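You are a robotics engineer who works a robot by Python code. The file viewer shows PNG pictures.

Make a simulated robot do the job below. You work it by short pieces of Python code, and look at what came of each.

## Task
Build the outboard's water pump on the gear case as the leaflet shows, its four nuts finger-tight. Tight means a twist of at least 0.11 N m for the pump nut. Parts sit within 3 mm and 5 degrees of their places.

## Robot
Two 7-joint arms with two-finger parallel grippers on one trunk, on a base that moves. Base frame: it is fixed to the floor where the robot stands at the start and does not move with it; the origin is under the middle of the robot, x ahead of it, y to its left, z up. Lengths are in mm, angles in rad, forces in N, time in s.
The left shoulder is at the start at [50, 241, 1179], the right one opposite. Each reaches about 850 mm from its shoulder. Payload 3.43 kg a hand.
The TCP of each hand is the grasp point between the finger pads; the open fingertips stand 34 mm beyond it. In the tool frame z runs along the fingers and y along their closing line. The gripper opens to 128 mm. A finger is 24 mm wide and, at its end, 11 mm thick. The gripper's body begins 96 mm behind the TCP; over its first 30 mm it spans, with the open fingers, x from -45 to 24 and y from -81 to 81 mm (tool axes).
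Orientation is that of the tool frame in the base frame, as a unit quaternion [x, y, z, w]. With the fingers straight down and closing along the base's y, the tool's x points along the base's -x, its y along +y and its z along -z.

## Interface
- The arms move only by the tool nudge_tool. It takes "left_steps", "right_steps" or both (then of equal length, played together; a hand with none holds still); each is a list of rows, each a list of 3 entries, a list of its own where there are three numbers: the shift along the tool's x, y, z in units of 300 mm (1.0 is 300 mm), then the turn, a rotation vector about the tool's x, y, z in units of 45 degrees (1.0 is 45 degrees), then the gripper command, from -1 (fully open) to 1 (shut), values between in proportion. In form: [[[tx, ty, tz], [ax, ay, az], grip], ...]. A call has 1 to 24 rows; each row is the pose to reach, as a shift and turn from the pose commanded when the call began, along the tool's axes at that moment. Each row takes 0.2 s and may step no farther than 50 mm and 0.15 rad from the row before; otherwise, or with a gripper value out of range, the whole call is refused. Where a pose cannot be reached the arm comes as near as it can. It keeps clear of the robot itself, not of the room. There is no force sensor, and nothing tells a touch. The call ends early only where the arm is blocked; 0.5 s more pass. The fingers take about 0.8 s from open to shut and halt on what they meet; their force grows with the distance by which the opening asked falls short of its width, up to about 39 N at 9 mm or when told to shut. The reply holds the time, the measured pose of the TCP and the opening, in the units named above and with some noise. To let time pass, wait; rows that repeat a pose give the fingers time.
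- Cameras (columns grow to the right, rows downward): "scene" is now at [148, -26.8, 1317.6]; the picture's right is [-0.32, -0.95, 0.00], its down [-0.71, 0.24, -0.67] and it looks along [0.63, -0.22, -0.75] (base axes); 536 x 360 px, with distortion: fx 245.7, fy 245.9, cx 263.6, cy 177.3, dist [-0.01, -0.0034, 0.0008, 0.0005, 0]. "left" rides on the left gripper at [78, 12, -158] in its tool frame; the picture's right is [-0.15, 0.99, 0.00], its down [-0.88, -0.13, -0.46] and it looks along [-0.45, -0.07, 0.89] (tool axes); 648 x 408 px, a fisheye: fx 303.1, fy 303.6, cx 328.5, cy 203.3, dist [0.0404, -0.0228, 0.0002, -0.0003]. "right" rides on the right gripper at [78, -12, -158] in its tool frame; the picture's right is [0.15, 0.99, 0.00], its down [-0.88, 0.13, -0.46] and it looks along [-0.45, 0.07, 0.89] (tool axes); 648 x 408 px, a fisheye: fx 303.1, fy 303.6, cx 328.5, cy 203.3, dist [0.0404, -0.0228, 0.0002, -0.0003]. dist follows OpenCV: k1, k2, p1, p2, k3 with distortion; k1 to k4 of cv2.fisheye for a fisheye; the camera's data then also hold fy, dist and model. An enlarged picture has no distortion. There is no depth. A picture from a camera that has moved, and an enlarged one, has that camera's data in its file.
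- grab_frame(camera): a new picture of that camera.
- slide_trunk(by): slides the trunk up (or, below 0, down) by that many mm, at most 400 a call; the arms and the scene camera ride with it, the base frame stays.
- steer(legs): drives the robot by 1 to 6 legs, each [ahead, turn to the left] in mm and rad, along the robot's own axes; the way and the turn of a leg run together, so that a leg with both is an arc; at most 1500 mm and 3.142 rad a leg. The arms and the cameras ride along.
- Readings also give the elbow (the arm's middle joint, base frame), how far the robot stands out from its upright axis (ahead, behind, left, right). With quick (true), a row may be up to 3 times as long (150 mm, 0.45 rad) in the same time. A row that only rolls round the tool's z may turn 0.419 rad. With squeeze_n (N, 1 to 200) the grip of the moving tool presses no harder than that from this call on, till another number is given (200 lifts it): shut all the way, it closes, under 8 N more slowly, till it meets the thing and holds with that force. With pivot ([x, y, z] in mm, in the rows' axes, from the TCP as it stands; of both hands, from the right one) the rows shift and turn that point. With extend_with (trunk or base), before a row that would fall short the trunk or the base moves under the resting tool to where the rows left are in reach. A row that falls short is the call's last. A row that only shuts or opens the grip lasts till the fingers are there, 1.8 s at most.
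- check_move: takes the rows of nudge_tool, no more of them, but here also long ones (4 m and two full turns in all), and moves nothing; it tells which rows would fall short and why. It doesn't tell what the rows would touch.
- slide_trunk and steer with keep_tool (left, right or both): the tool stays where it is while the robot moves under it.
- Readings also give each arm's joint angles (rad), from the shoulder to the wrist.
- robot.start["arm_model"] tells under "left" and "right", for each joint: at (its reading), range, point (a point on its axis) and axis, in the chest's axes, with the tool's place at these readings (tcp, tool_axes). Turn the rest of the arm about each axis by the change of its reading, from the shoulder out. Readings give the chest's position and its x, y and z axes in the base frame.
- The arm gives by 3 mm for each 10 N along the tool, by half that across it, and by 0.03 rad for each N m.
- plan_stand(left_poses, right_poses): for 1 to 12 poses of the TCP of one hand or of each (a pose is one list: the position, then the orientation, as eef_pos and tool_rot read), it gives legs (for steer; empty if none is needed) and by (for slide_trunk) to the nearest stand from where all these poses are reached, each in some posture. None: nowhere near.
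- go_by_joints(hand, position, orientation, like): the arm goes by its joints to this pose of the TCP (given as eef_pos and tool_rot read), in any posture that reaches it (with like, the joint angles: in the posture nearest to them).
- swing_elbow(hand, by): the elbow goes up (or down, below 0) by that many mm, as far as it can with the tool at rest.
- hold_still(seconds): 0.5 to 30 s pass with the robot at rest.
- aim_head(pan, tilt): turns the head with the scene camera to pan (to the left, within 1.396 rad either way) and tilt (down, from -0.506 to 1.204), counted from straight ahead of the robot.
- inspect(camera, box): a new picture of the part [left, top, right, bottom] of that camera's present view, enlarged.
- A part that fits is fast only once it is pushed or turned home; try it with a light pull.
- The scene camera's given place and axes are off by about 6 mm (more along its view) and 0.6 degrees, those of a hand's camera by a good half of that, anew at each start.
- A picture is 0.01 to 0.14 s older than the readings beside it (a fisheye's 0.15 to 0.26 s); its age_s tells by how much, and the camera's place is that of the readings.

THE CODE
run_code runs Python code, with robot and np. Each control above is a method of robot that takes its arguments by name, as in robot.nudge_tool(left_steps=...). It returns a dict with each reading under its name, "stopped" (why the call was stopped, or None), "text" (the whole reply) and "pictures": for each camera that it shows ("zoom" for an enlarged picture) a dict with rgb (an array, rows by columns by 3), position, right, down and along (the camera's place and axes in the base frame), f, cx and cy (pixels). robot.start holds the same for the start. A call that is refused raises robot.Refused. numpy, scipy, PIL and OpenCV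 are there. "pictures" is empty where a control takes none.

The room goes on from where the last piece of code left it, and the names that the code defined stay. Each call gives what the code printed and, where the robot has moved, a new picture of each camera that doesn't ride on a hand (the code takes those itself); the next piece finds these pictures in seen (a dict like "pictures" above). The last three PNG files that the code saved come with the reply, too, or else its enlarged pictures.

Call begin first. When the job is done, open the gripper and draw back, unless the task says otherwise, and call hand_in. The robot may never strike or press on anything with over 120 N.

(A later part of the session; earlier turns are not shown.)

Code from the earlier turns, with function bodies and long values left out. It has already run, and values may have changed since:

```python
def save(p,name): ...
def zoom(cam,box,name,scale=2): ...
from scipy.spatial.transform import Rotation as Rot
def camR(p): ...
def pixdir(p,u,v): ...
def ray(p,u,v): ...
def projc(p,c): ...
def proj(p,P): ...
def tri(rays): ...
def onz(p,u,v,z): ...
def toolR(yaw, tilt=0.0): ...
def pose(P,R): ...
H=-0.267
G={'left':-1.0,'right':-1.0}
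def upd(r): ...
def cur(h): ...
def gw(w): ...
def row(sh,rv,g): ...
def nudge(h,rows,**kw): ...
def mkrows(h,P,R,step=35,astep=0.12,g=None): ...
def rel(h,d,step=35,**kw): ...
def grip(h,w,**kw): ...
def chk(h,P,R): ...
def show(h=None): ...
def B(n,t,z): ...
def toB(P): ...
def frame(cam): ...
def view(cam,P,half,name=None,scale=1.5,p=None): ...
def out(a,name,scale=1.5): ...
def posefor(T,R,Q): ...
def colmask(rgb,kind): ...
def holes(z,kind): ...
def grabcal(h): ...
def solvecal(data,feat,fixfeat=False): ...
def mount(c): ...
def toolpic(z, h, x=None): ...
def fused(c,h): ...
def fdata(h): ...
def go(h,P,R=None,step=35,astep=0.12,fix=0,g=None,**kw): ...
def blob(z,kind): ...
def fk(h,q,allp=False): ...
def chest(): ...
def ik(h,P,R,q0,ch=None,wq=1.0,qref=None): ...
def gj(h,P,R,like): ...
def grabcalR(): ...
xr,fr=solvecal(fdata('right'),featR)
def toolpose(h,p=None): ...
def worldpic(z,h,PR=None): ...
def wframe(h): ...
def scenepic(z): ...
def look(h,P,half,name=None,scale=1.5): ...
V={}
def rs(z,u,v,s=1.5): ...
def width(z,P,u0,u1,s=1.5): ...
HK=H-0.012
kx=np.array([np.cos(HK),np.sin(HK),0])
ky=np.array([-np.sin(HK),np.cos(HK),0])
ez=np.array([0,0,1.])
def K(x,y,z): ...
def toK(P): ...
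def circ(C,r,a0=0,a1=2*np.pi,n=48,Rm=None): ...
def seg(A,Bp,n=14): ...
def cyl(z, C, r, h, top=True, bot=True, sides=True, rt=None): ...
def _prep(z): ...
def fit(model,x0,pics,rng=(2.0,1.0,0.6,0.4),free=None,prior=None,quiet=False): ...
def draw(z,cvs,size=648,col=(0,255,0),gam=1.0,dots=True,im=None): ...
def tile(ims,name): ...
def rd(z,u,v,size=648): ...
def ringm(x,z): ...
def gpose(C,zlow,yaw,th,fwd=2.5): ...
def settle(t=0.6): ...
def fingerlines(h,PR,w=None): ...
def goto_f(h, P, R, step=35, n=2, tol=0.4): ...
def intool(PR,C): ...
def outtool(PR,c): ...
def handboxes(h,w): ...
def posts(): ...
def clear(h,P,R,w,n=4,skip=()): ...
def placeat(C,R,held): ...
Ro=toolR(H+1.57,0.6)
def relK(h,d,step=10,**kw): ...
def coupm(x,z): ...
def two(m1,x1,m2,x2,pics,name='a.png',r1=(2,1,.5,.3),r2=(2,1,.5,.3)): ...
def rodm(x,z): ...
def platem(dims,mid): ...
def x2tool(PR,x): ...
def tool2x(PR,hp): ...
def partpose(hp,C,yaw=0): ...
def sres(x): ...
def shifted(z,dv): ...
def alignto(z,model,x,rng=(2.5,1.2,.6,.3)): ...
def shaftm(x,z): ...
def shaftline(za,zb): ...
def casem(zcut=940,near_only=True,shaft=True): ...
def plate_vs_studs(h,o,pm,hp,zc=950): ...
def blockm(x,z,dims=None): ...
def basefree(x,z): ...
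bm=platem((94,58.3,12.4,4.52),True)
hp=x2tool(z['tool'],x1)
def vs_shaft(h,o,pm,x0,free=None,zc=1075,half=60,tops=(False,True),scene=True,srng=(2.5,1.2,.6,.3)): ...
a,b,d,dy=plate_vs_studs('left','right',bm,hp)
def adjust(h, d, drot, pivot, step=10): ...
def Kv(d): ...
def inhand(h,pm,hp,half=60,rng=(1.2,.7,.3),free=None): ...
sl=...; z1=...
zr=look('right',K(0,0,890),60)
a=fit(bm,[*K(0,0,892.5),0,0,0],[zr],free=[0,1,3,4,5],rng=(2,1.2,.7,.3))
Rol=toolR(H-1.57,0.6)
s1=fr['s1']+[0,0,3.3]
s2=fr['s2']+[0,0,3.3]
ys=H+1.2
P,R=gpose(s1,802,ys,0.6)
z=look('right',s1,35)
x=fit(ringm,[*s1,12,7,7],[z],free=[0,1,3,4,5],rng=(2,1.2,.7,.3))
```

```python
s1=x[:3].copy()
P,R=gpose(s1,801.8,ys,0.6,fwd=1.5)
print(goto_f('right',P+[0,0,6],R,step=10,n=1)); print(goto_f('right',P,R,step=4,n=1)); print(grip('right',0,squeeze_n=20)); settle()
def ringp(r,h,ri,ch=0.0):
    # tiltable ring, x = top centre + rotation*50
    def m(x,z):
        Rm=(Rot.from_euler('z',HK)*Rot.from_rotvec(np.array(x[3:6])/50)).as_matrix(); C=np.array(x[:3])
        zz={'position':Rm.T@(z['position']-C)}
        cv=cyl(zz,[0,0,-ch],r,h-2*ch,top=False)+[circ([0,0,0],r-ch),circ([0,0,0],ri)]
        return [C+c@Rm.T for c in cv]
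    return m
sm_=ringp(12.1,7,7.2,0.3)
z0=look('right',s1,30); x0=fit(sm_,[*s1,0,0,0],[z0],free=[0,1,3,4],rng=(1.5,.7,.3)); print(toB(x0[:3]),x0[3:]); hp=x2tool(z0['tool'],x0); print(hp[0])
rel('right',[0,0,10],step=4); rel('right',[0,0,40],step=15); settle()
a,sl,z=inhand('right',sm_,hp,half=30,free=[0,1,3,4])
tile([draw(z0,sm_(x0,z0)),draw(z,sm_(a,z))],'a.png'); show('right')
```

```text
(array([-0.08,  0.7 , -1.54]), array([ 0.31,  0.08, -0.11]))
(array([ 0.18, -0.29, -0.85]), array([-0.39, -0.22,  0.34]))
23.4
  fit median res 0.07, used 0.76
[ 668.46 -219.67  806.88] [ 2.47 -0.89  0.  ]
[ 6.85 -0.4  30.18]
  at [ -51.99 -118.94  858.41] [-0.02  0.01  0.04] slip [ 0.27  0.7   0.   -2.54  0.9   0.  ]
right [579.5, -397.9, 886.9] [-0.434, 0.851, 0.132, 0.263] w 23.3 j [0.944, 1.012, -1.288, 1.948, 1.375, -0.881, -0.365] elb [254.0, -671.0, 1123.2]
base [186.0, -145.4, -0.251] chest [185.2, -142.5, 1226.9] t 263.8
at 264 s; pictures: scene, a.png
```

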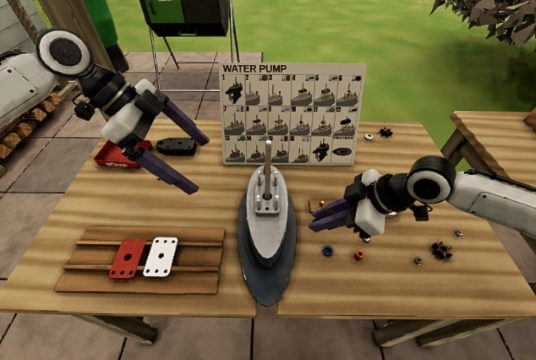

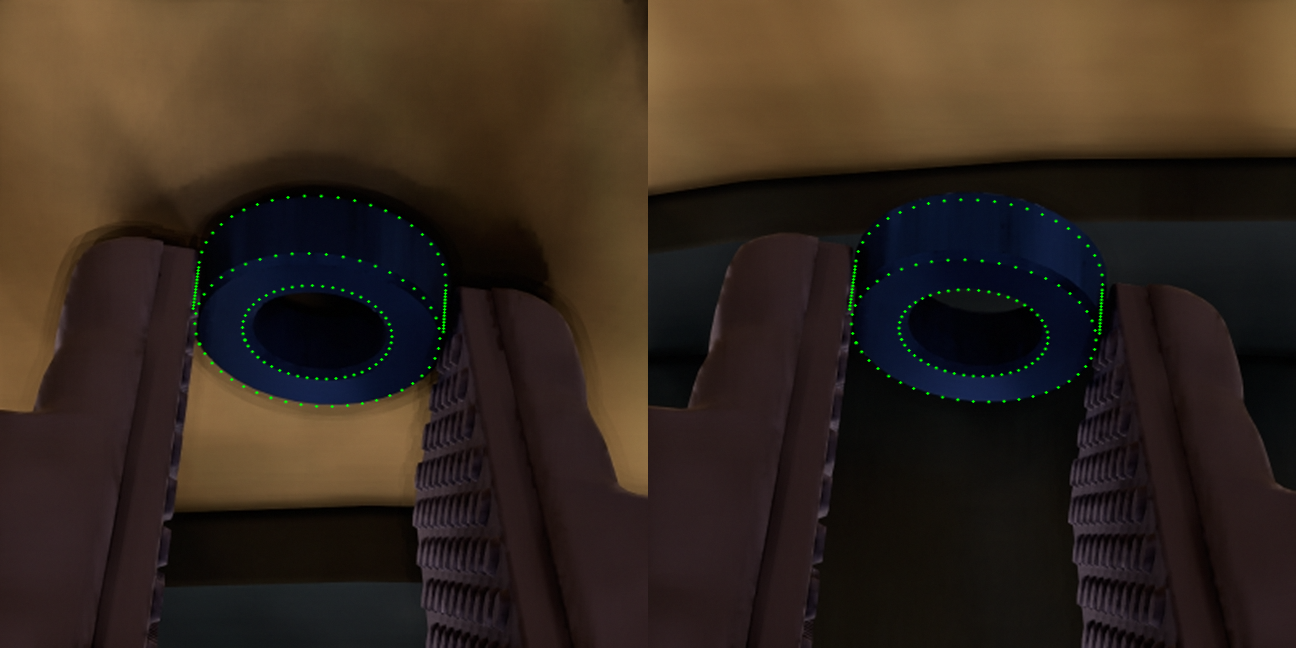

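```python
a[3:]=0; hp=(intool(z['tool'],a[:3]),toolR(HK+np.pi/2,0.6).inv()*Rot.from_euler('z',HK))
sm_=ringp(12.1,7.4,7.2,0.3)
for zt in(1080,930,897):
    P,R=partpose(hp,K(0,0,zt)); print(zt,clear('right',P,R,24))
go('left',B(722,60,1125),Rol)
P,R=partpose(hp,K(0.3,1,1084))
go('right',B(690,-240,1000),R); go('right',B(715,-190,1130),R); go('right',P+[0,0,12],R,step=25); print(goto_f('right',P,R,step=10,n=1)); settle(); show()
a,b,d=vs_shaft('right','left',sm_,lambda PR:tool2x(PR,hp),free=[0,1],zc=1072,half=35,tops=(True,True),scene=False)
```

```text
1080 [(8.8, 'shaft', 'tip-1'), (9.1, 'shaft', 'tip+1'), (30.5, 'shaft', 'fin-1'), (30.6, 'shaft', 'fin+1')]
930 [(1.8, 'stud-1-1', 'fin+1'), (2.1, 'stud+1-1', 'fin-1'), (5.8, 'shaft', 'fin-1'), (5.8, 'shaft', 'tip-1')]
897 [(-0.2, 'stud-1-1', 'fin+1'), (0.2, 'stud+1-1', 'fin-1'), (5.8, 'shaft', 'fin-1'), (5.8, 'shaft', 'tip-1')]
(array([ 0.91, -0.21, -0.21]), array([-0.07,  0.02,  0.16]))
left [715.0, -132.0, 1123.7] [0.759, 0.58, -0.235, 0.18] w 128.1 j [1.436, 0.754, -1.073, 1.51, 1.888, -1.557, -0.791] elb [575.6, 212.5, 1205.1]
right [666.9, -298.0, 1112.1] [-0.576, 0.763, 0.177, 0.235] w 23.3 j [1.445, 0.525, -1.129, 1.532, 1.761, -1.435, -0.552] elb [404.3, -596.4, 1203.7]
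base [186.0, -145.4, -0.251] chest [185.7, -142.4, 1227.6] t 270.0
  fit median res 0.09, used 0.93
  fit median res 0.05, used 0.92
  view shift [-0.82 -1.72]
  fit median res 0.06, used 0.93
part [   0.91    0.67 1083.87] [-0.12 -0.02  0.1 ] shaft [  -0.54    1.04 1063.71] move [ -1.45   0.37 -20.16]
at 270 s; pictures: scene, a.png
```

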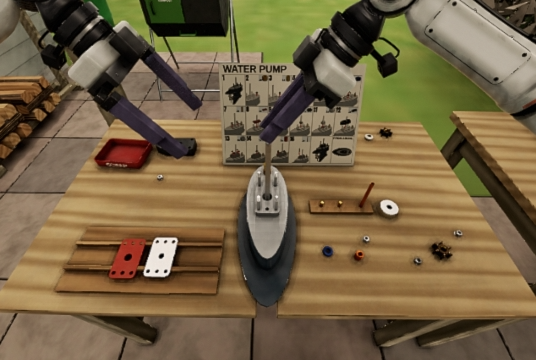

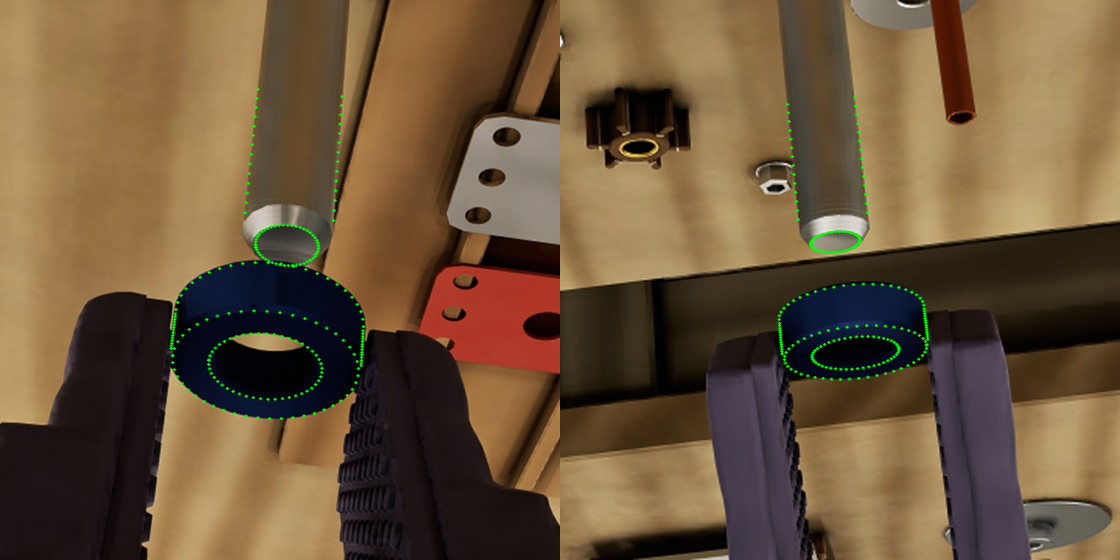

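```python
relK('right',[d[0],d[1],-8]); relK('right',[0,0,-16],step=2.5); settle()
a,sl,z1=inhand('right',sm_,hp,half=30,free=[0,1,3,4]); ims=[draw(z1,sm_(a,z1),size=500)]
for i in range(3):
    if np.abs(sl[:2]).max()>1.2 or np.abs(sl[3:5]).max()>4: break
    relK('right',[0,0,-35],step=7); settle(0.5); a,sl,z1=inhand('right',sm_,hp,half=30,free=[0,1,3,4])
go('left',B(722,60,1030),Rol); settle()
zo=look('left',K(0,0,940),55)
tile(ims+[draw(z1,sm_(a,z1),size=500),draw(zo,[],size=500)],'a.png')
```

```text
at [   1.72    1.27 1059.41] [0.66 0.05 0.15] slip [-0.18 -0.56  0.    0.42  0.05  0.  ]
  at [   0.27    0.95 1025.61] [-0.51  0.45  0.31] slip [-0.11 -0.34  0.   -0.95  0.3   0.  ]
  at [ -0.15   0.22 992.23] [-0.34  0.36  0.17] slip [-0.09 -0.33  0.   -0.83  0.32  0.  ]
  at [  0.33  -0.04 955.2 ] [-0.52  0.48  0.17] slip [-0.09 -0.31  0.   -0.74  0.4   0.  ]
at 280 s; pictures: scene, a.png
```

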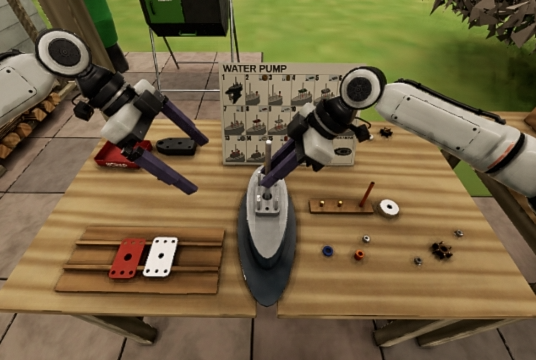

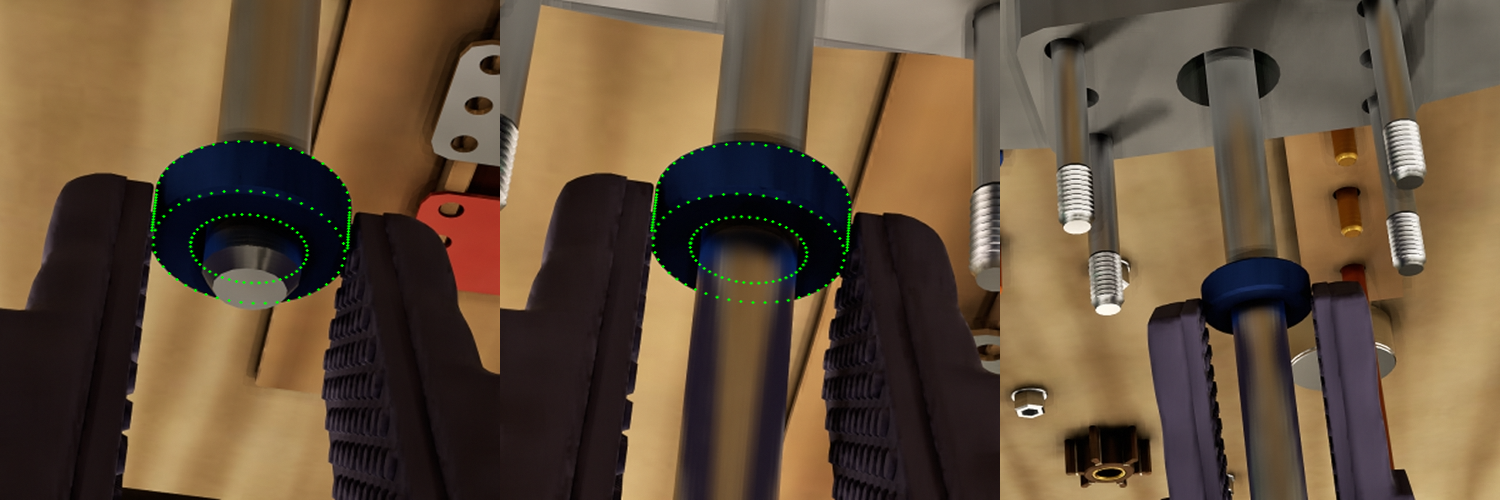

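```python
relK('right',[0,0,-28],step=7); settle(0.5); zo0=look('left',K(0,0,925),55)
relK('right',[0,0,-22],step=5); settle(0.5); a,sl,z1=inhand('right',sm_,hp,half=45,free=[0,1,3,4])
zo=look('left',K(0,0,905),50)
tile([draw(zo0,[],size=560),draw(z1,[],size=560,gam=0.7),draw(zo,[],size=560,gam=0.7)],'a.png')
```

```text
at [  0.29   0.23 904.28] [-0.35  0.19  0.25] slip [-0.1  -0.31  0.   -0.55  0.15  0.  ]
at 284 s; pictures: scene, a.png
```

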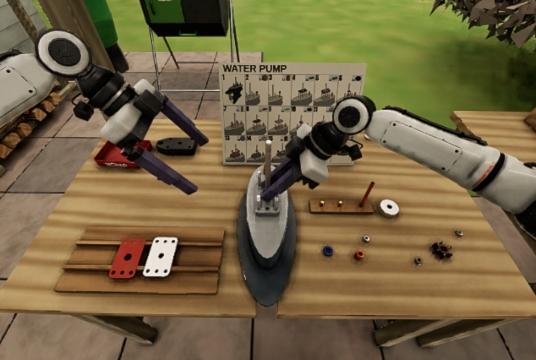

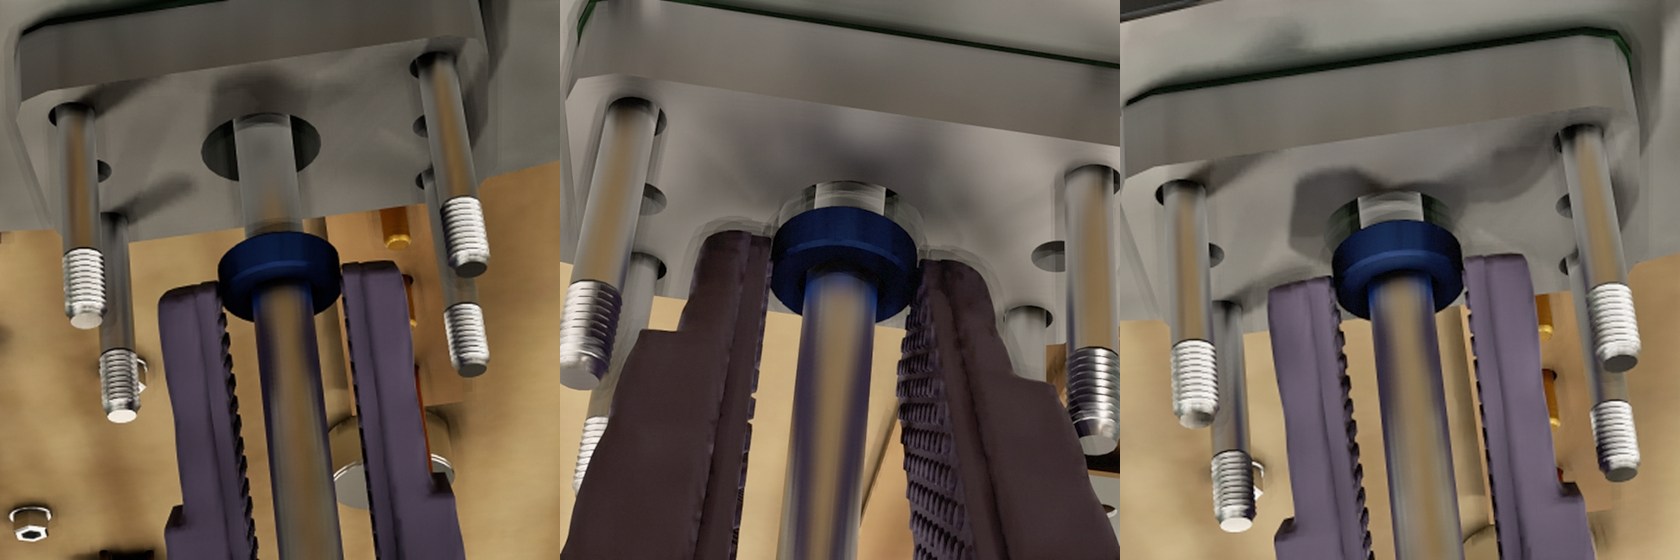

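```python
relK('right',[0,0.3,-6.3],step=1.5); settle(0.5); zo0=look('left',K(0,0,895),35)
print(grip('right',29.5)); settle(1.0); zo=look('left',K(0,0,895),35); z1=look('right',K(0,0,895),35)
tile([draw(zo0,[],size=560,gam=0.7),draw(z1,[],size=560,gam=0.7),draw(zo,[],size=560,gam=0.7)],'a.png')
```

```text
29.1
at 287 s; pictures: scene, a.png
```

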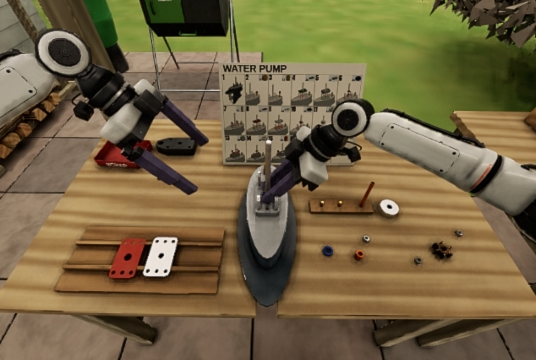

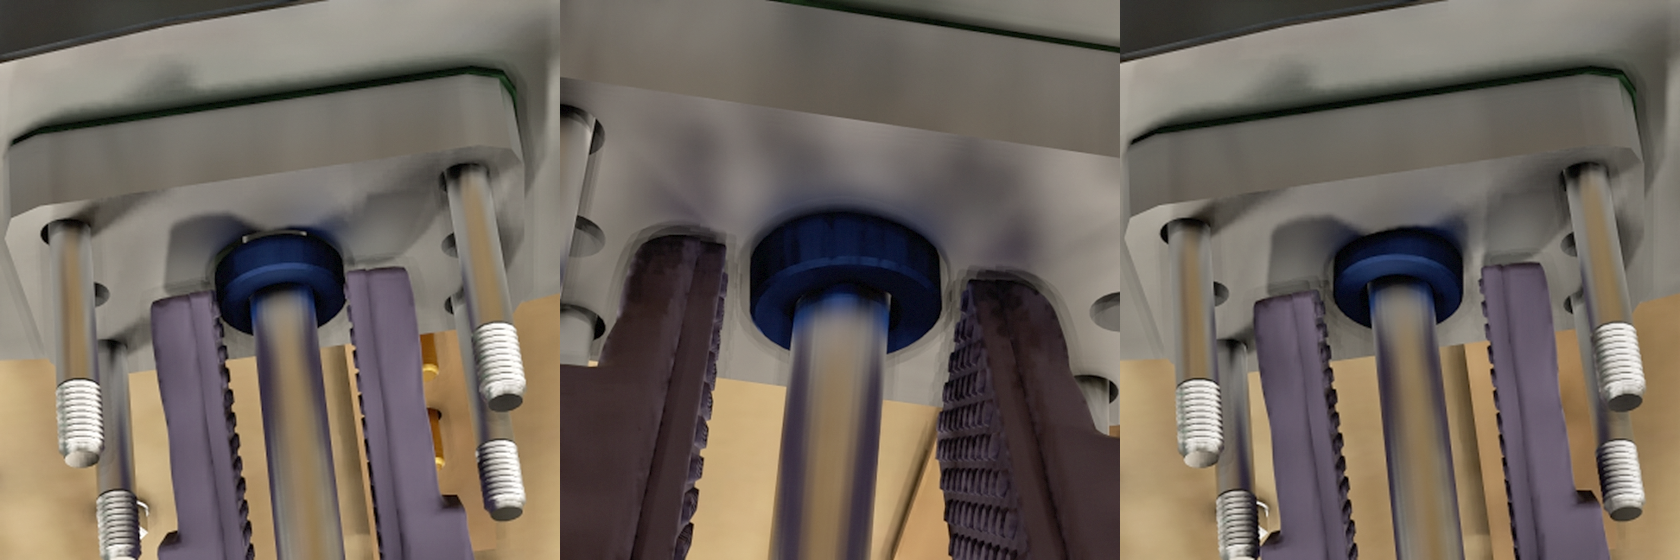

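```python
def sealtop(pics,z0):
    m=lambda x,z: [c for c in ringp(12.1,3,7.2,0.3)(np.r_[x[:3],0,0,0],z)[1:]]
    return m
relK('right',[0,0.8,11],step=4); print(grip('right',15)); settle(0.5)
def corner(h,s=1): 
    P,R=toolpose(h); return toK(P+R.apply([12*s,0,34]))
print(corner('right')); ims=[]
for dz in(-6,-3,-3):
    relK('right',[0,0,dz],step=1); settle(0.5); print(dz,corner('right'))
    zo=look('left',K(0,0,895),35); ims.append(draw(zo,[],size=560,gam=0.7))
tile(ims,'a.png')
```

```text
15.8
[  1.18  -1.08 903.51]
-6 [  0.52  -2.61 896.51]
-3 [  0.44  -1.66 893.51]
-3 [ -0.14  -0.65 892.44]
at 295 s; pictures: scene, a.png
```

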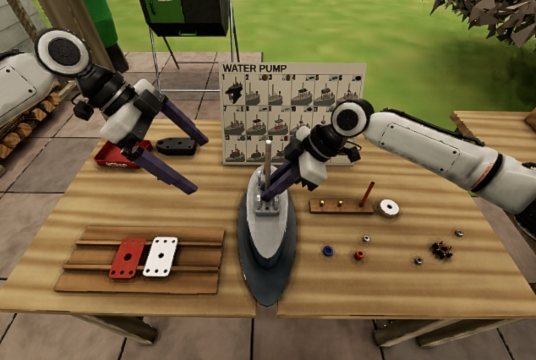

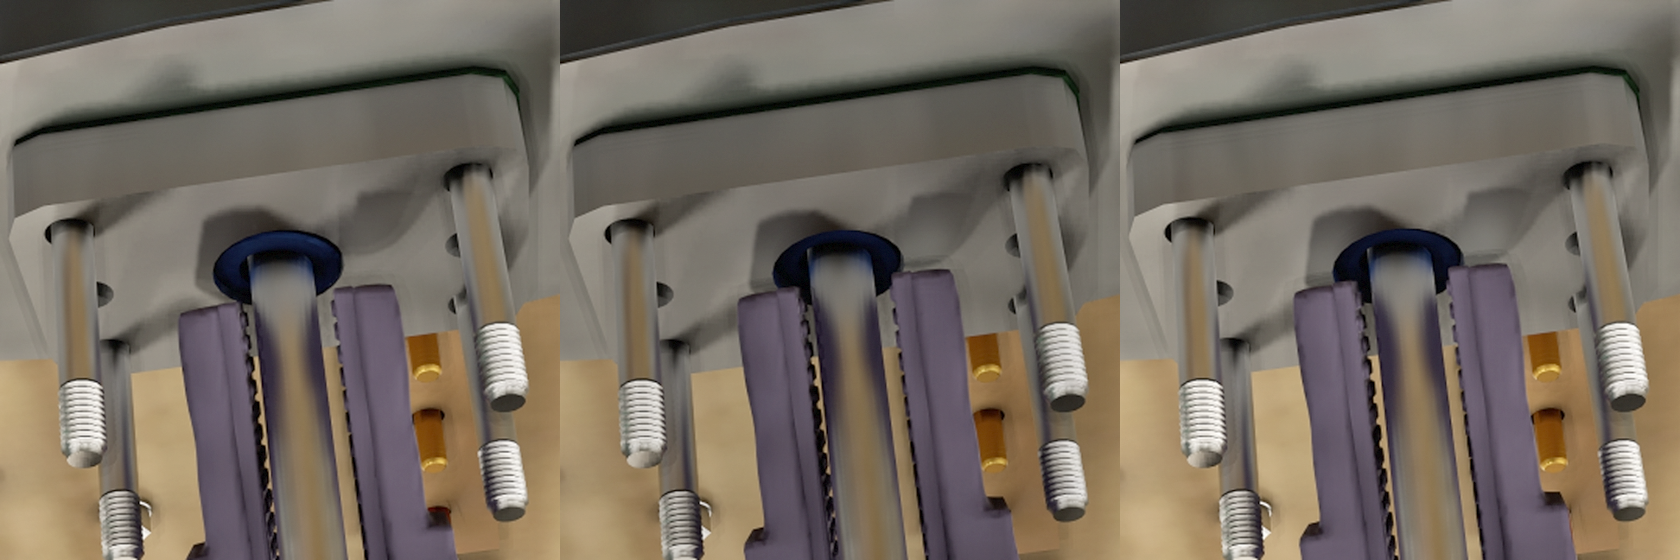

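```python
relK('right',[0,0,8],step=3); grip('right',22); relK('right',[0,-10,55],step=12); relK('right',[0,-60,10],step=20); settle(2)
zo=look('left',K(0,0,892),22); z1=look('right',K(0,0,892),22)
tile([draw(zo,[],gam=0.6),draw(z1,[],gam=0.6)],'a.png')
```

```text
at 301 s; pictures: scene, a.png
```

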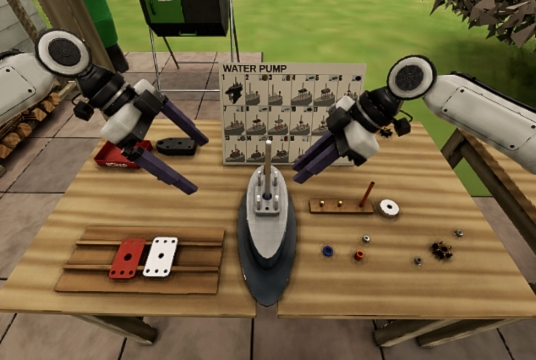

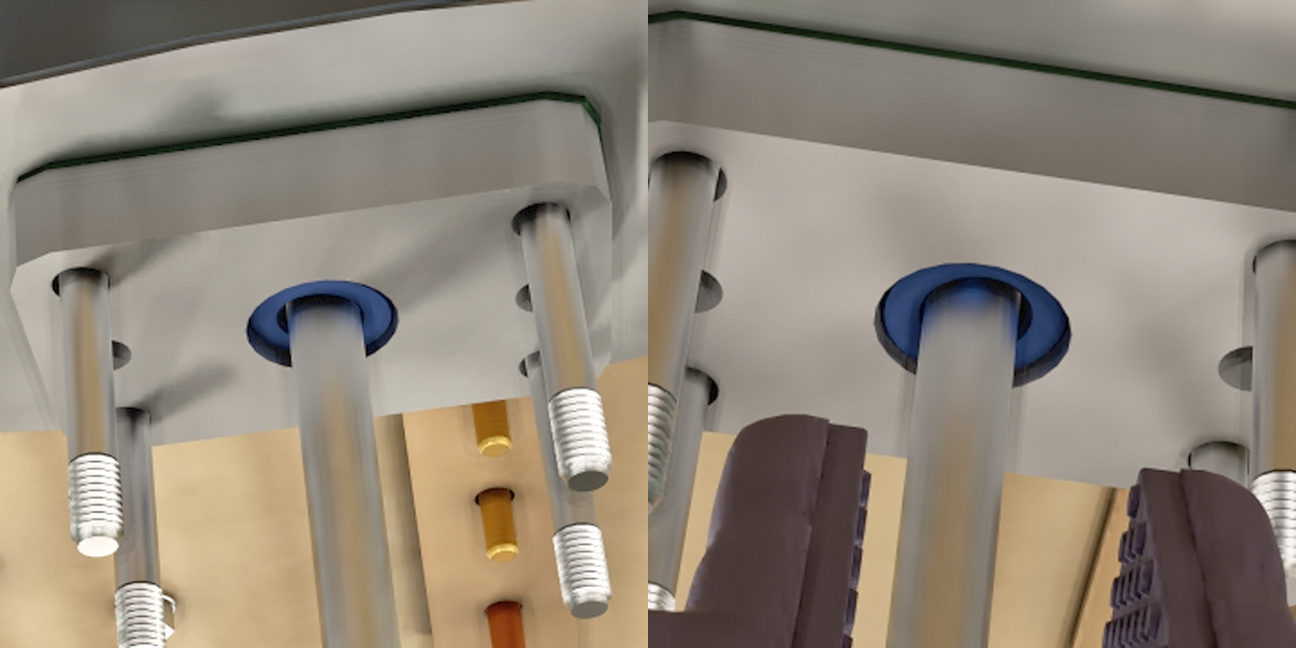

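```python
go('right',B(660,-250,1000),toolR(ys,0.6),g=gw(46))
P,R=gpose(s2,802,ys,0.6); print(chk('right',P,R))
go('right',P+[0,0,60],R); print(goto_f('right',P+[0,0,16],R,n=1,step=20)); settle()
z=look('right',s2,35); x=fit(ringm,[*s2,12.2,7.2,6.5],[z],free=[0,1],rng=(2,1.2,.7,.3)); print(toB(x[:3]),x[3:])
out(draw(z,ringm(x,z)+fingerlines('right',z['tool'])),'a.png',1); show('right')
```

```text
every row is in reach
(array([0.18, 0.16, 0.51]), array([-0.12,  0.04, -0.15]))
  fit median res 0.07, used 0.98
[ 621.83 -249.65  806.58] [12.2  7.2  6.5]
right [526.8, -412.8, 853.4] [-0.428, 0.854, 0.132, 0.264] w 46.0 j [0.853, 1.154, -1.358, 2.044, 1.326, -0.738, -0.384] elb [209.8, -683.5, 1134.4]
base [186.0, -145.4, -0.251] chest [185.2, -142.4, 1226.4] t 305.7
at 306 s; pictures: scene, a.png
```

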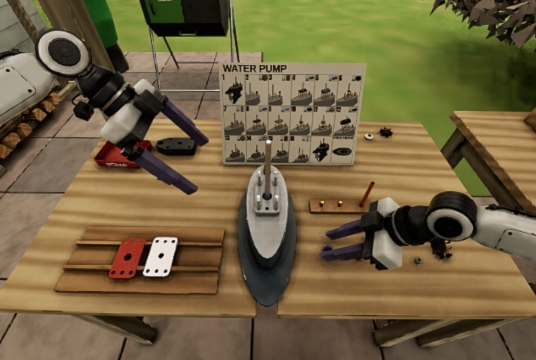

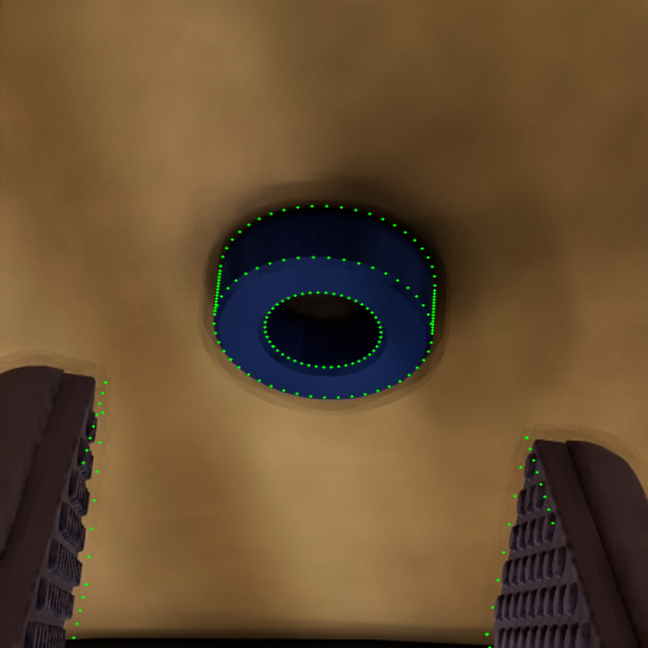

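```python
s2=x[:3].copy()
P,R=gpose(s2,802.0,ys,0.6,fwd=1.5)
print(goto_f('right',P+[0,0,6],R,step=10,n=1)); print(goto_f('right',P,R,step=4,n=1)); print(grip('right',0,squeeze_n=20)); settle()
z0=look('right',s2,30); x0=fit(sm_,[*s2,0,0,0],[z0],free=[0,1],rng=(1.5,.7,.3)); print(toB(x0[:3]),x0[3:]); hp=x2tool(z0['tool'],x0); print(hp[0])
rel('right',[0,0,10],step=4); rel('right',[0,0,40],step=15); settle()
a,sl,z=inhand('right',sm_,hp,half=30,free=[0,1]); tile([draw(z0,sm_(x0,z0)),draw(z,sm_(a,z))],'b.png')
hp=(intool(z['tool'],a[:3]),toolR(HK+np.pi/2,0.6).inv()*Rot.from_euler('z',HK))
go('left',B(722,60,1125),Rol)
P,R=partpose(hp,K(0.3,1,1084))
go('right',B(690,-240,1000),R); go('right',B(715,-190,1130),R); go('right',P+[0,0,12],R,step=25); print(goto_f('right',P,R,step=10,n=1)); settle(); show()
a,b,d=vs_shaft('right','left',sm_,lambda PR:tool2x(PR,hp),free=[0,1],zc=1072,half=35,tops=(True,True),scene=False)
```

```text
(array([-0.44, -1.08,  0.89]), array([0.36, 0.07, 0.27]))
(array([-0.66,  0.03, -0.57]), array([-0.07,  0.11, -0.09]))
23.0
  fit median res 0.06, used 0.86
[ 621.9  -248.42  806.58] [0. 0. 0.]
[ 6.48 -0.22 31.38]
  at [ -98.03 -150.03  857.92] [-0.04  0.03 -0.07] slip [-0.14  0.03  0.    0.    0.    0.  ]
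go err right [-3.34  3.81 -2.9 ] 0.014
(array([-0.13,  1.84, -1.39]), array([-0.13, -0.13,  0.38]))
left [713.3, -137.0, 1124.9] [0.759, 0.58, -0.234, 0.179] w 128.1 j [1.447, 0.747, -1.082, 1.506, 1.892, -1.553, -0.784] elb [575.9, 207.3, 1208.4]
right [667.4, -296.5, 1112.0] [-0.577, 0.761, 0.177, 0.236] w 23.0 j [1.471, 0.531, -1.164, 1.534, 1.784, -1.414, -0.555] elb [404.1, -593.7, 1207.8]
base [186.0, -145.4, -0.251] chest [184.7, -143.3, 1226.4] t 318.4
  fit median res 0.08, used 0.87
  fit median res 0.04, used 0.49
  view shift [-1.15  0.07]
  fit median res 0.09, used 0.94
part [  -0.45    2.4  1083.01] [-0.09 -0.14  0.34] shaft [  -0.83   -0.84 1065.15] move [ -0.38  -3.25 -17.86]
at 318 s; pictures: scene, b.png, a.png
```

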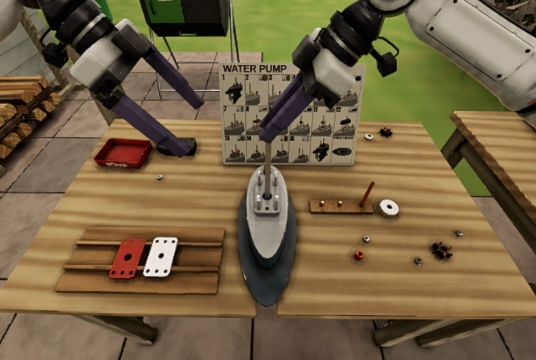

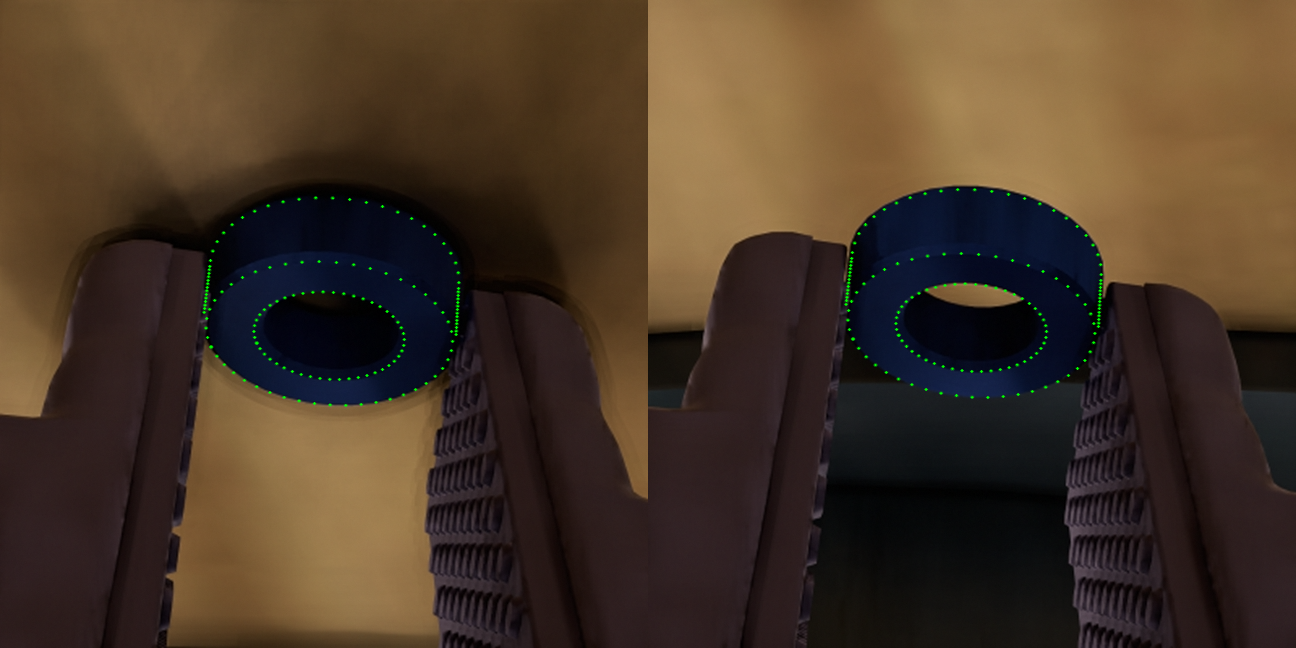

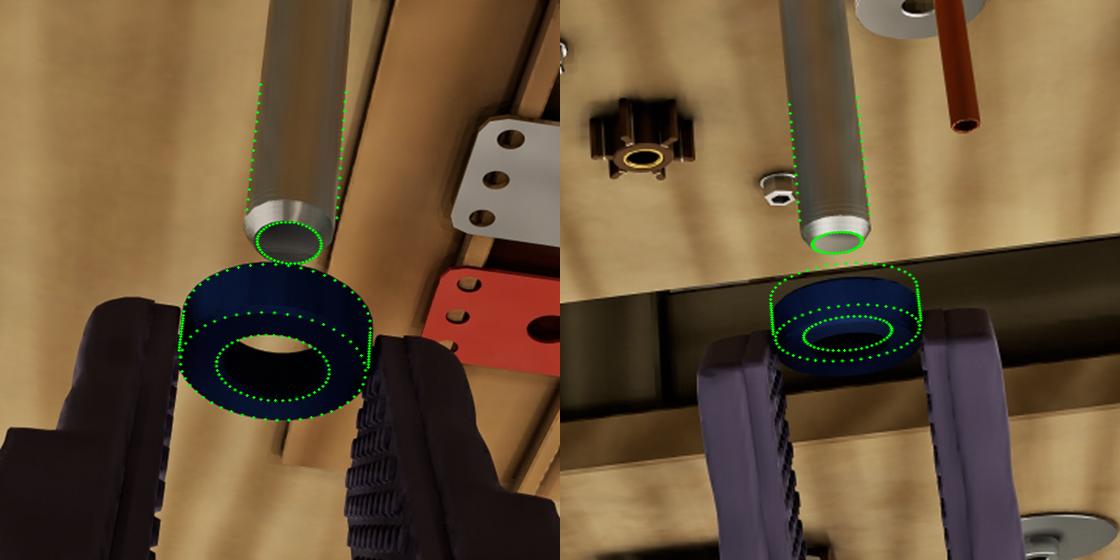

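```python
def coarse(z,cvs,rg=4.0):
    gx,gy=_prep(z); P=np.vstack(cvs); uv=proj(z,P)
    tg=np.vstack([np.gradient(proj(z,c),axis=0) for c in cvs]); ln=np.linalg.norm(tg,axis=1); tg/=ln[:,None]+1e-9; nr=np.c_[-tg[:,1],tg[:,0]]; ln=np.minimum(ln,np.median(ln)*1.5)
    sc=z['f']/np.linalg.norm(P.mean(0)-z['position']); k=int(rg*sc); best=(-1,0,0); Hh,W=gx.shape[:2]; st_=max(1,int(sc*0.15))
    for du in range(-k,k+1,st_):
        X=np.clip(np.round(uv[:,0]+du).astype(int),0,W-1)
        for dv in range(-k,k+1,st_):
            Y=np.clip(np.round(uv[:,1]+dv).astype(int),0,Hh-1)
            g=np.linalg.norm(gx[Y,X]*nr[:,0,None]+gy[Y,X]*nr[:,1,None],axis=1); s=np.sum(np.minimum(g,0.5)*ln)
            if s>best[0]: best=(s,du,dv)
    C=P.mean(0); c=proj(z,C); o,dv=ray(z,c[0]+best[1],c[1]+best[2])
    return o+dv*np.linalg.norm(C-o)-C
def alignto(z,model,x,rng=None,rg=4.0):
    C=np.array(x[:3],float); dv=C-z['position']; dv/=np.linalg.norm(dv); e1=np.cross(dv,ez); e1/=np.linalg.norm(e1); e2=np.cross(dv,e1); _prep(z)
    s0=coarse(z,model(x,z),rg)
    m=lambda y,zz:[c+y[0]*e1+y[1]*e2 for c in model(x,zz)]
    y=fit(m,[s0@e1,s0@e2],[z],rng=(.6,.3)); print('  view shift',y); return shifted(z,-(y[0]*e1+y[1]*e2))
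a,b,d=vs_shaft('right','left',sm_,lambda PR:tool2x(PR,hp),free=[0,1],zc=1072,half=35,tops=(True,True),scene=False)
```

```text
fit median res 0.08, used 0.86
  fit median res 0.05, used 0.89
  view shift [-1.14 -2.56]
  fit median res 0.08, used 0.76
part [  -0.44    2.41 1083.01] [-0.09 -0.14  0.34] shaft [  -0.83   -0.94 1065.24] move [ -0.38  -3.35 -17.77]
at 318 s; pictures: a.png
```

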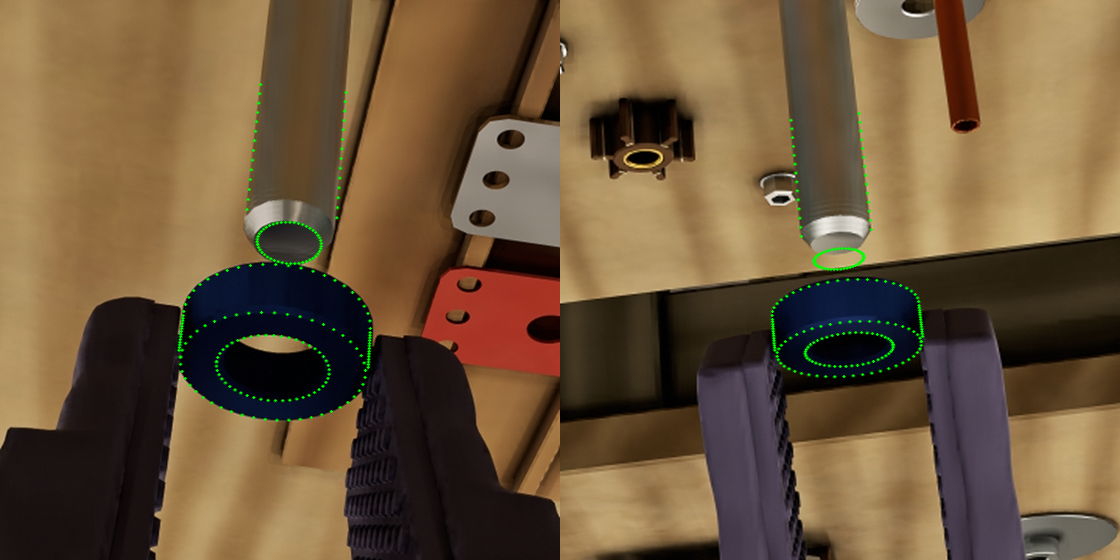

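```python
def locate(model,x,pics,rg=4.5,free=None,full=None):
    x=np.array(x,float); rays=[]
    for z in (full or pics):
        s0=coarse(z,model(x,z),rg); dv=x[:3]+s0-z['position']; rays.append((z['position'],dv/np.linalg.norm(dv)))
    if len(rays)>1: x[:3],e=tri(rays)
    else: x[:3]=rays[0][0]+rays[0][1]*(x[2]-rays[0][0][2])/rays[0][1][2]
    return fit(model,x,pics,rng=(.8,.5,.3) if len(rays)>1 else (2,1,.5,.3),free=free)
def shaftm(x,z):
    if z.get('low'): return cyl(z,np.array(x[:3])-ez*25,5.95,40,top=False,bot=False)
    cv=cyl(z,np.array(x[:3])-ez*2,5.95,28,top=False,bot=False)
    if z.get('top',True):
        d=z['position']-np.array(x[:3]); az=np.arctan2(d[1],d[0]); cv+=[circ(x[:3],4.1),circ(np.array(x[:3])-1.9*ez,5.9,az-1.4,az+1.4,20)]
    return cv
def vs_shaft(h,o,pm,x0,free=None,zc=1075,half=60,tops=(False,True),scene=True):
    zl=look(h,K(0,0,zc),half); zr=look(o,K(0,0,zc),half); zl['top'],zr['top']=tops
    a=fit(pm,x0(zl['tool']),[zl],rng=(1.2,.7,.3),free=free); pics=[zl,alignto(zr,pm,a)]
    if scene:
        zs=look('scene',K(0,0,zc-25),half+15); zs['top']=False; zs['low']=True; pics.append(alignto(zs,pm,a))
    b=locate(shaftm,K(0.3,0.7,1065),pics,full=[z for z in pics if z['top']]); d=toK(b)-toK(a[:3]); print('part',toK(a[:3]),a[3:],'shaft',toK(b),'move',d)
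    tile([draw(z,pm(a,z)+shaftm(b,z),size=560) for z in pics],'a.png'); return a,b,d
a,b,d=vs_shaft('right','left',sm_,lambda PR:tool2x(PR,hp),free=[0,1],zc=1072,half=35,tops=(True,True),scene=False)
```

```text
fit median res 0.08, used 0.89
  fit median res 0.04, used 0.88
  view shift [-1.16 -2.56]
  fit median res 0.06, used 0.85
part [  -0.46    2.41 1083.01] [-0.09 -0.14  0.34] shaft [  -0.88    1.27 1063.05] move [ -0.42  -1.15 -19.96]
at 318 s; pictures: a.png
```

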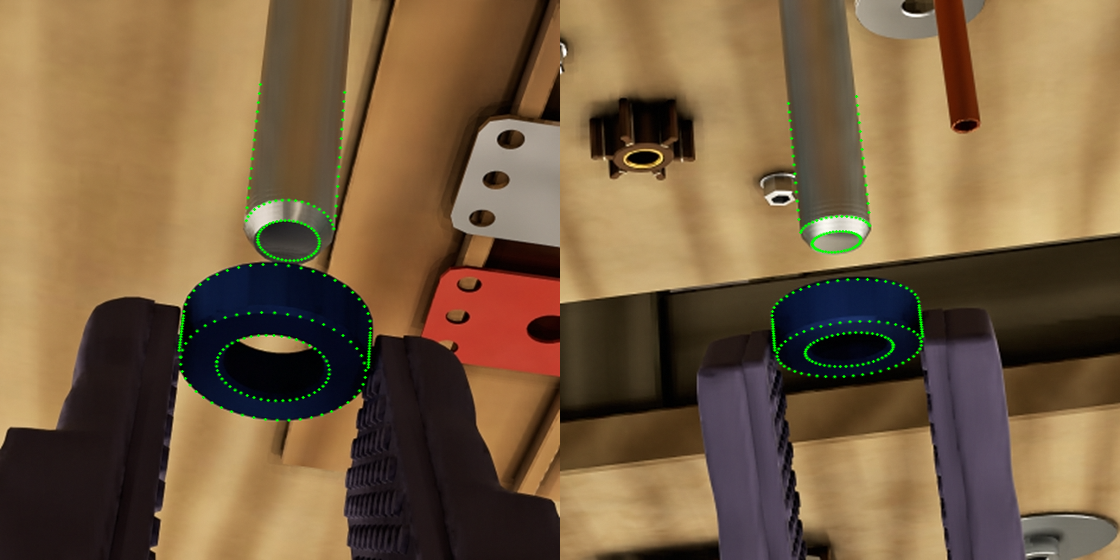

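```python
relK('right',[d[0],d[1],-8]); relK('right',[0,0,-16],step=2.5); settle()
a,sl,z1=inhand('right',sm_,hp,half=30,free=[0,1,3,4]); done=24
for dz in(35,35,35,28,24):
    if np.abs(sl[:2]).max()>1.2 or np.abs(sl[3:5]).max()>4: break
    relK('right',[0,0,-dz],step=7); done+=dz; settle(0.5); a,sl,z1=inhand('right',sm_,hp,half=30,free=[0,1,3,4])
print(done); go('left',B(722,60,1030),Rol); settle()
zo=look('left',K(0,0,895),35)
tile([draw(z1,sm_(a,z1),gam=0.7),draw(zo,[],gam=0.7)],'a.png')
```

```text
at [  -0.19    0.29 1059.97] [-0.32 -0.02  0.33] slip [ 0.03 -0.22  0.   -0.36 -0.01  0.  ]
  at [  -0.07    0.65 1026.44] [ 0.58 -0.06  0.55] slip [ 0.11 -0.04  0.    0.39 -0.07  0.  ]
  at [ -0.08   0.98 992.3 ] [ 1.58 -0.35  0.44] slip [ 0.18  0.14  0.    1.37 -0.22  0.  ]
  at [ -0.44   1.11 954.97] [2.14 1.01 0.3 ] slip [0.03 0.11 0.   2.05 1.31 0.  ]
  at [  0.17   1.6  927.41] [2.19 0.93 0.37] slip [-0.01  0.16  0.    2.15  1.02  0.  ]
  at [  0.49   0.95 904.74] [3.28 0.54 0.44] slip [-0.06  0.38  0.    2.99  0.57  0.  ]
181
at 332 s; pictures: scene, a.png
```

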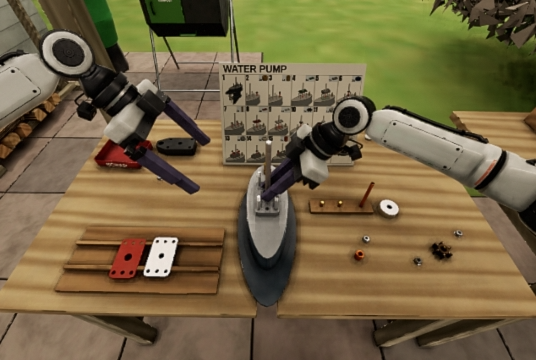

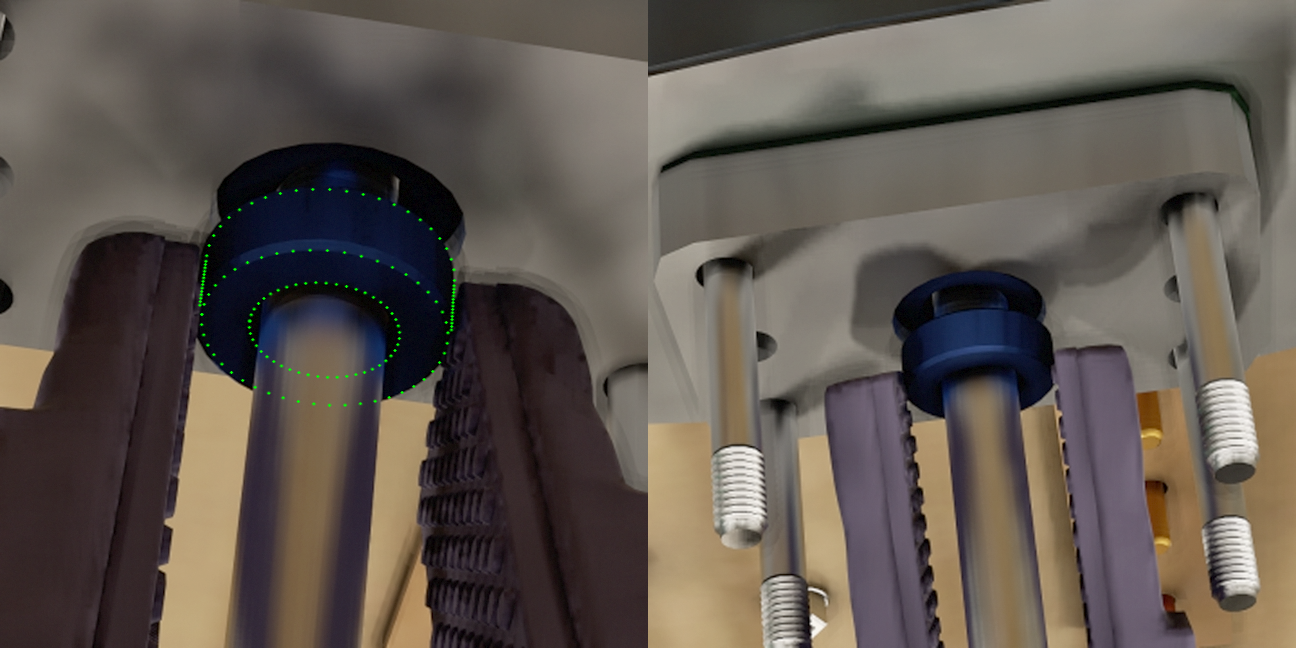

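```python
relK('right',[0,0,-7],step=1.5); settle(0.5); print(corner('right')); ims=[draw(look('left',K(0,0,895),25),[],size=480,gam=0.6)]
print(grip('right',29.5)); settle(1.0); ims.append(draw(look('left',K(0,0,895),25),[],size=480,gam=0.6))
relK('right',[0,0.8,11],step=4); print(grip('right',15)); settle(0.5); ims.append(draw(look('left',K(0,0,895),25),[],size=480,gam=0.6)); tile(ims,'a.png')
print(corner('right')); ims=[]
for dz in(-6,-3,-3):
    relK('right',[0,0,dz],step=1); settle(0.5); print(dz,corner('right'))
    ims.append(draw(look('left',K(0,0,895),25),[],size=480,gam=0.6))
tile(ims,'b.png')
```

```text
[ -0.22  -1.75 892.11]
29.4
15.4
[ -0.59  -4.12 901.31]
-6 [  1.12  -0.77 895.82]
-3 [  0.1   -2.75 892.08]
-3 [ -0.57  -2.94 891.81]
at 343 s; pictures: scene, a.png, b.png
```

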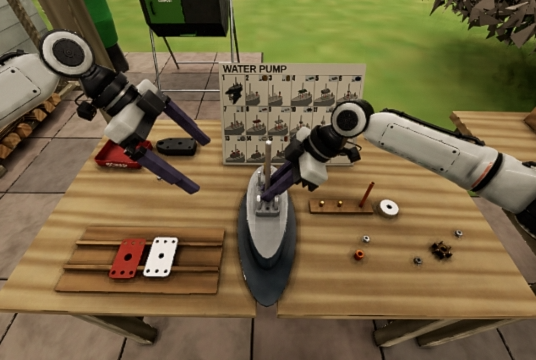

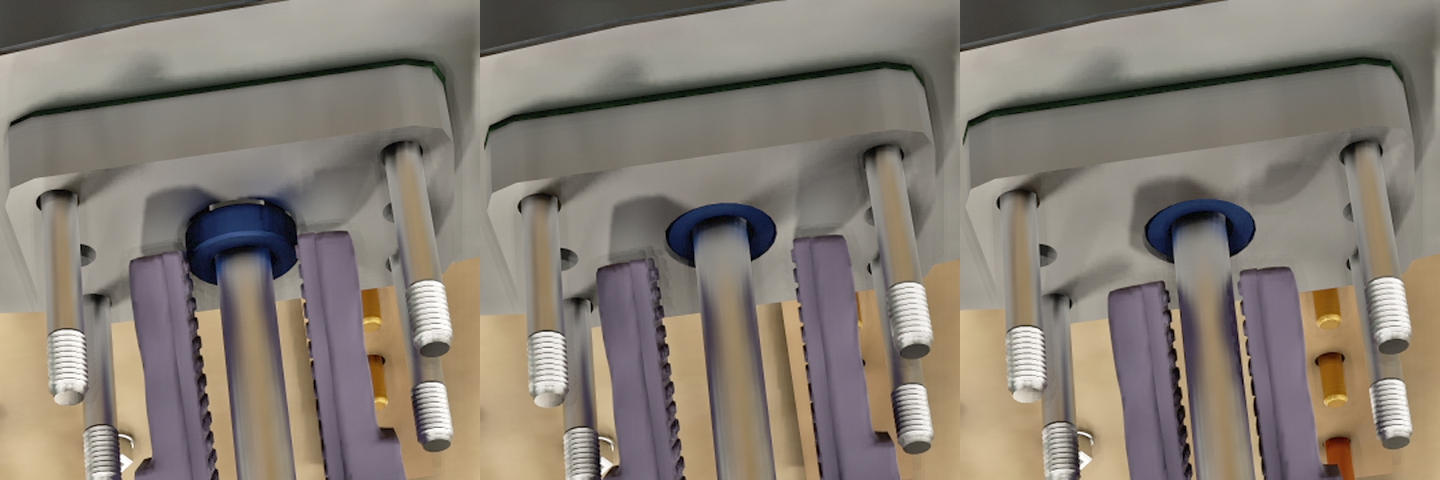

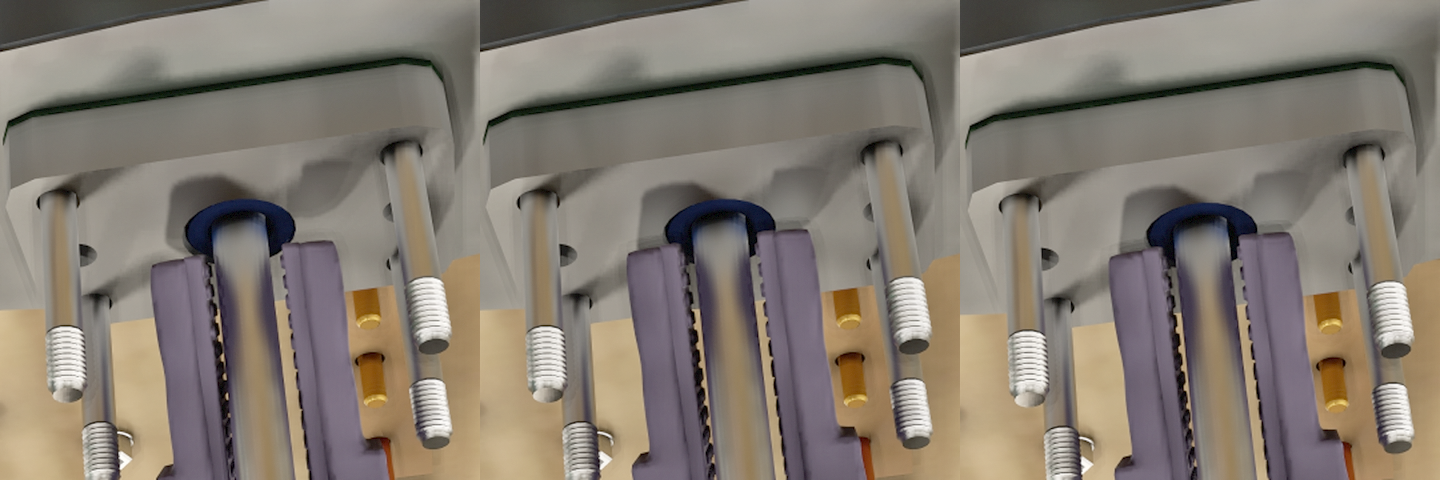

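```python
relK('right',[0,0,9],step=3); grip('right',22); relK('right',[0,-10,55],step=12); relK('right',[0,-60,10],step=20); settle()
z1=look('right',K(0,0,892),22)
p1=onz(V['l1'],591/1.5,513/1.5,830); p2=onz(V['l1'],588/1.5,606/1.5,830); print(toB(p1),toB(p2))
go('right',B(700,-260,1000),toolR(H+0.6,0.5),g=gw(60)); go('right',B(720,-265,900),toolR(H,0.5)); settle()
pm_=(p1+p2)/2-[0,0,8]
V['p1']=look('right',pm_,50); out(frame('right')['rgb'],'c.png',1.5)
go('right',B(720,-250,960),toolR(H+0.9,0.0)); settle(); V['p2']=look('right',pm_,50)
tile([draw(V[k],[circ(p1,3),circ(p2,3)]) for k in('p1','p2')],'a.png'); out(draw(z1,[],gam=0.6),'b.png',1)
```

```text
[ 750.82 -247.75  830.  ] [ 750.03 -298.18  830.  ]
at 356 s; pictures: scene, c.png, a.png, b.png
```

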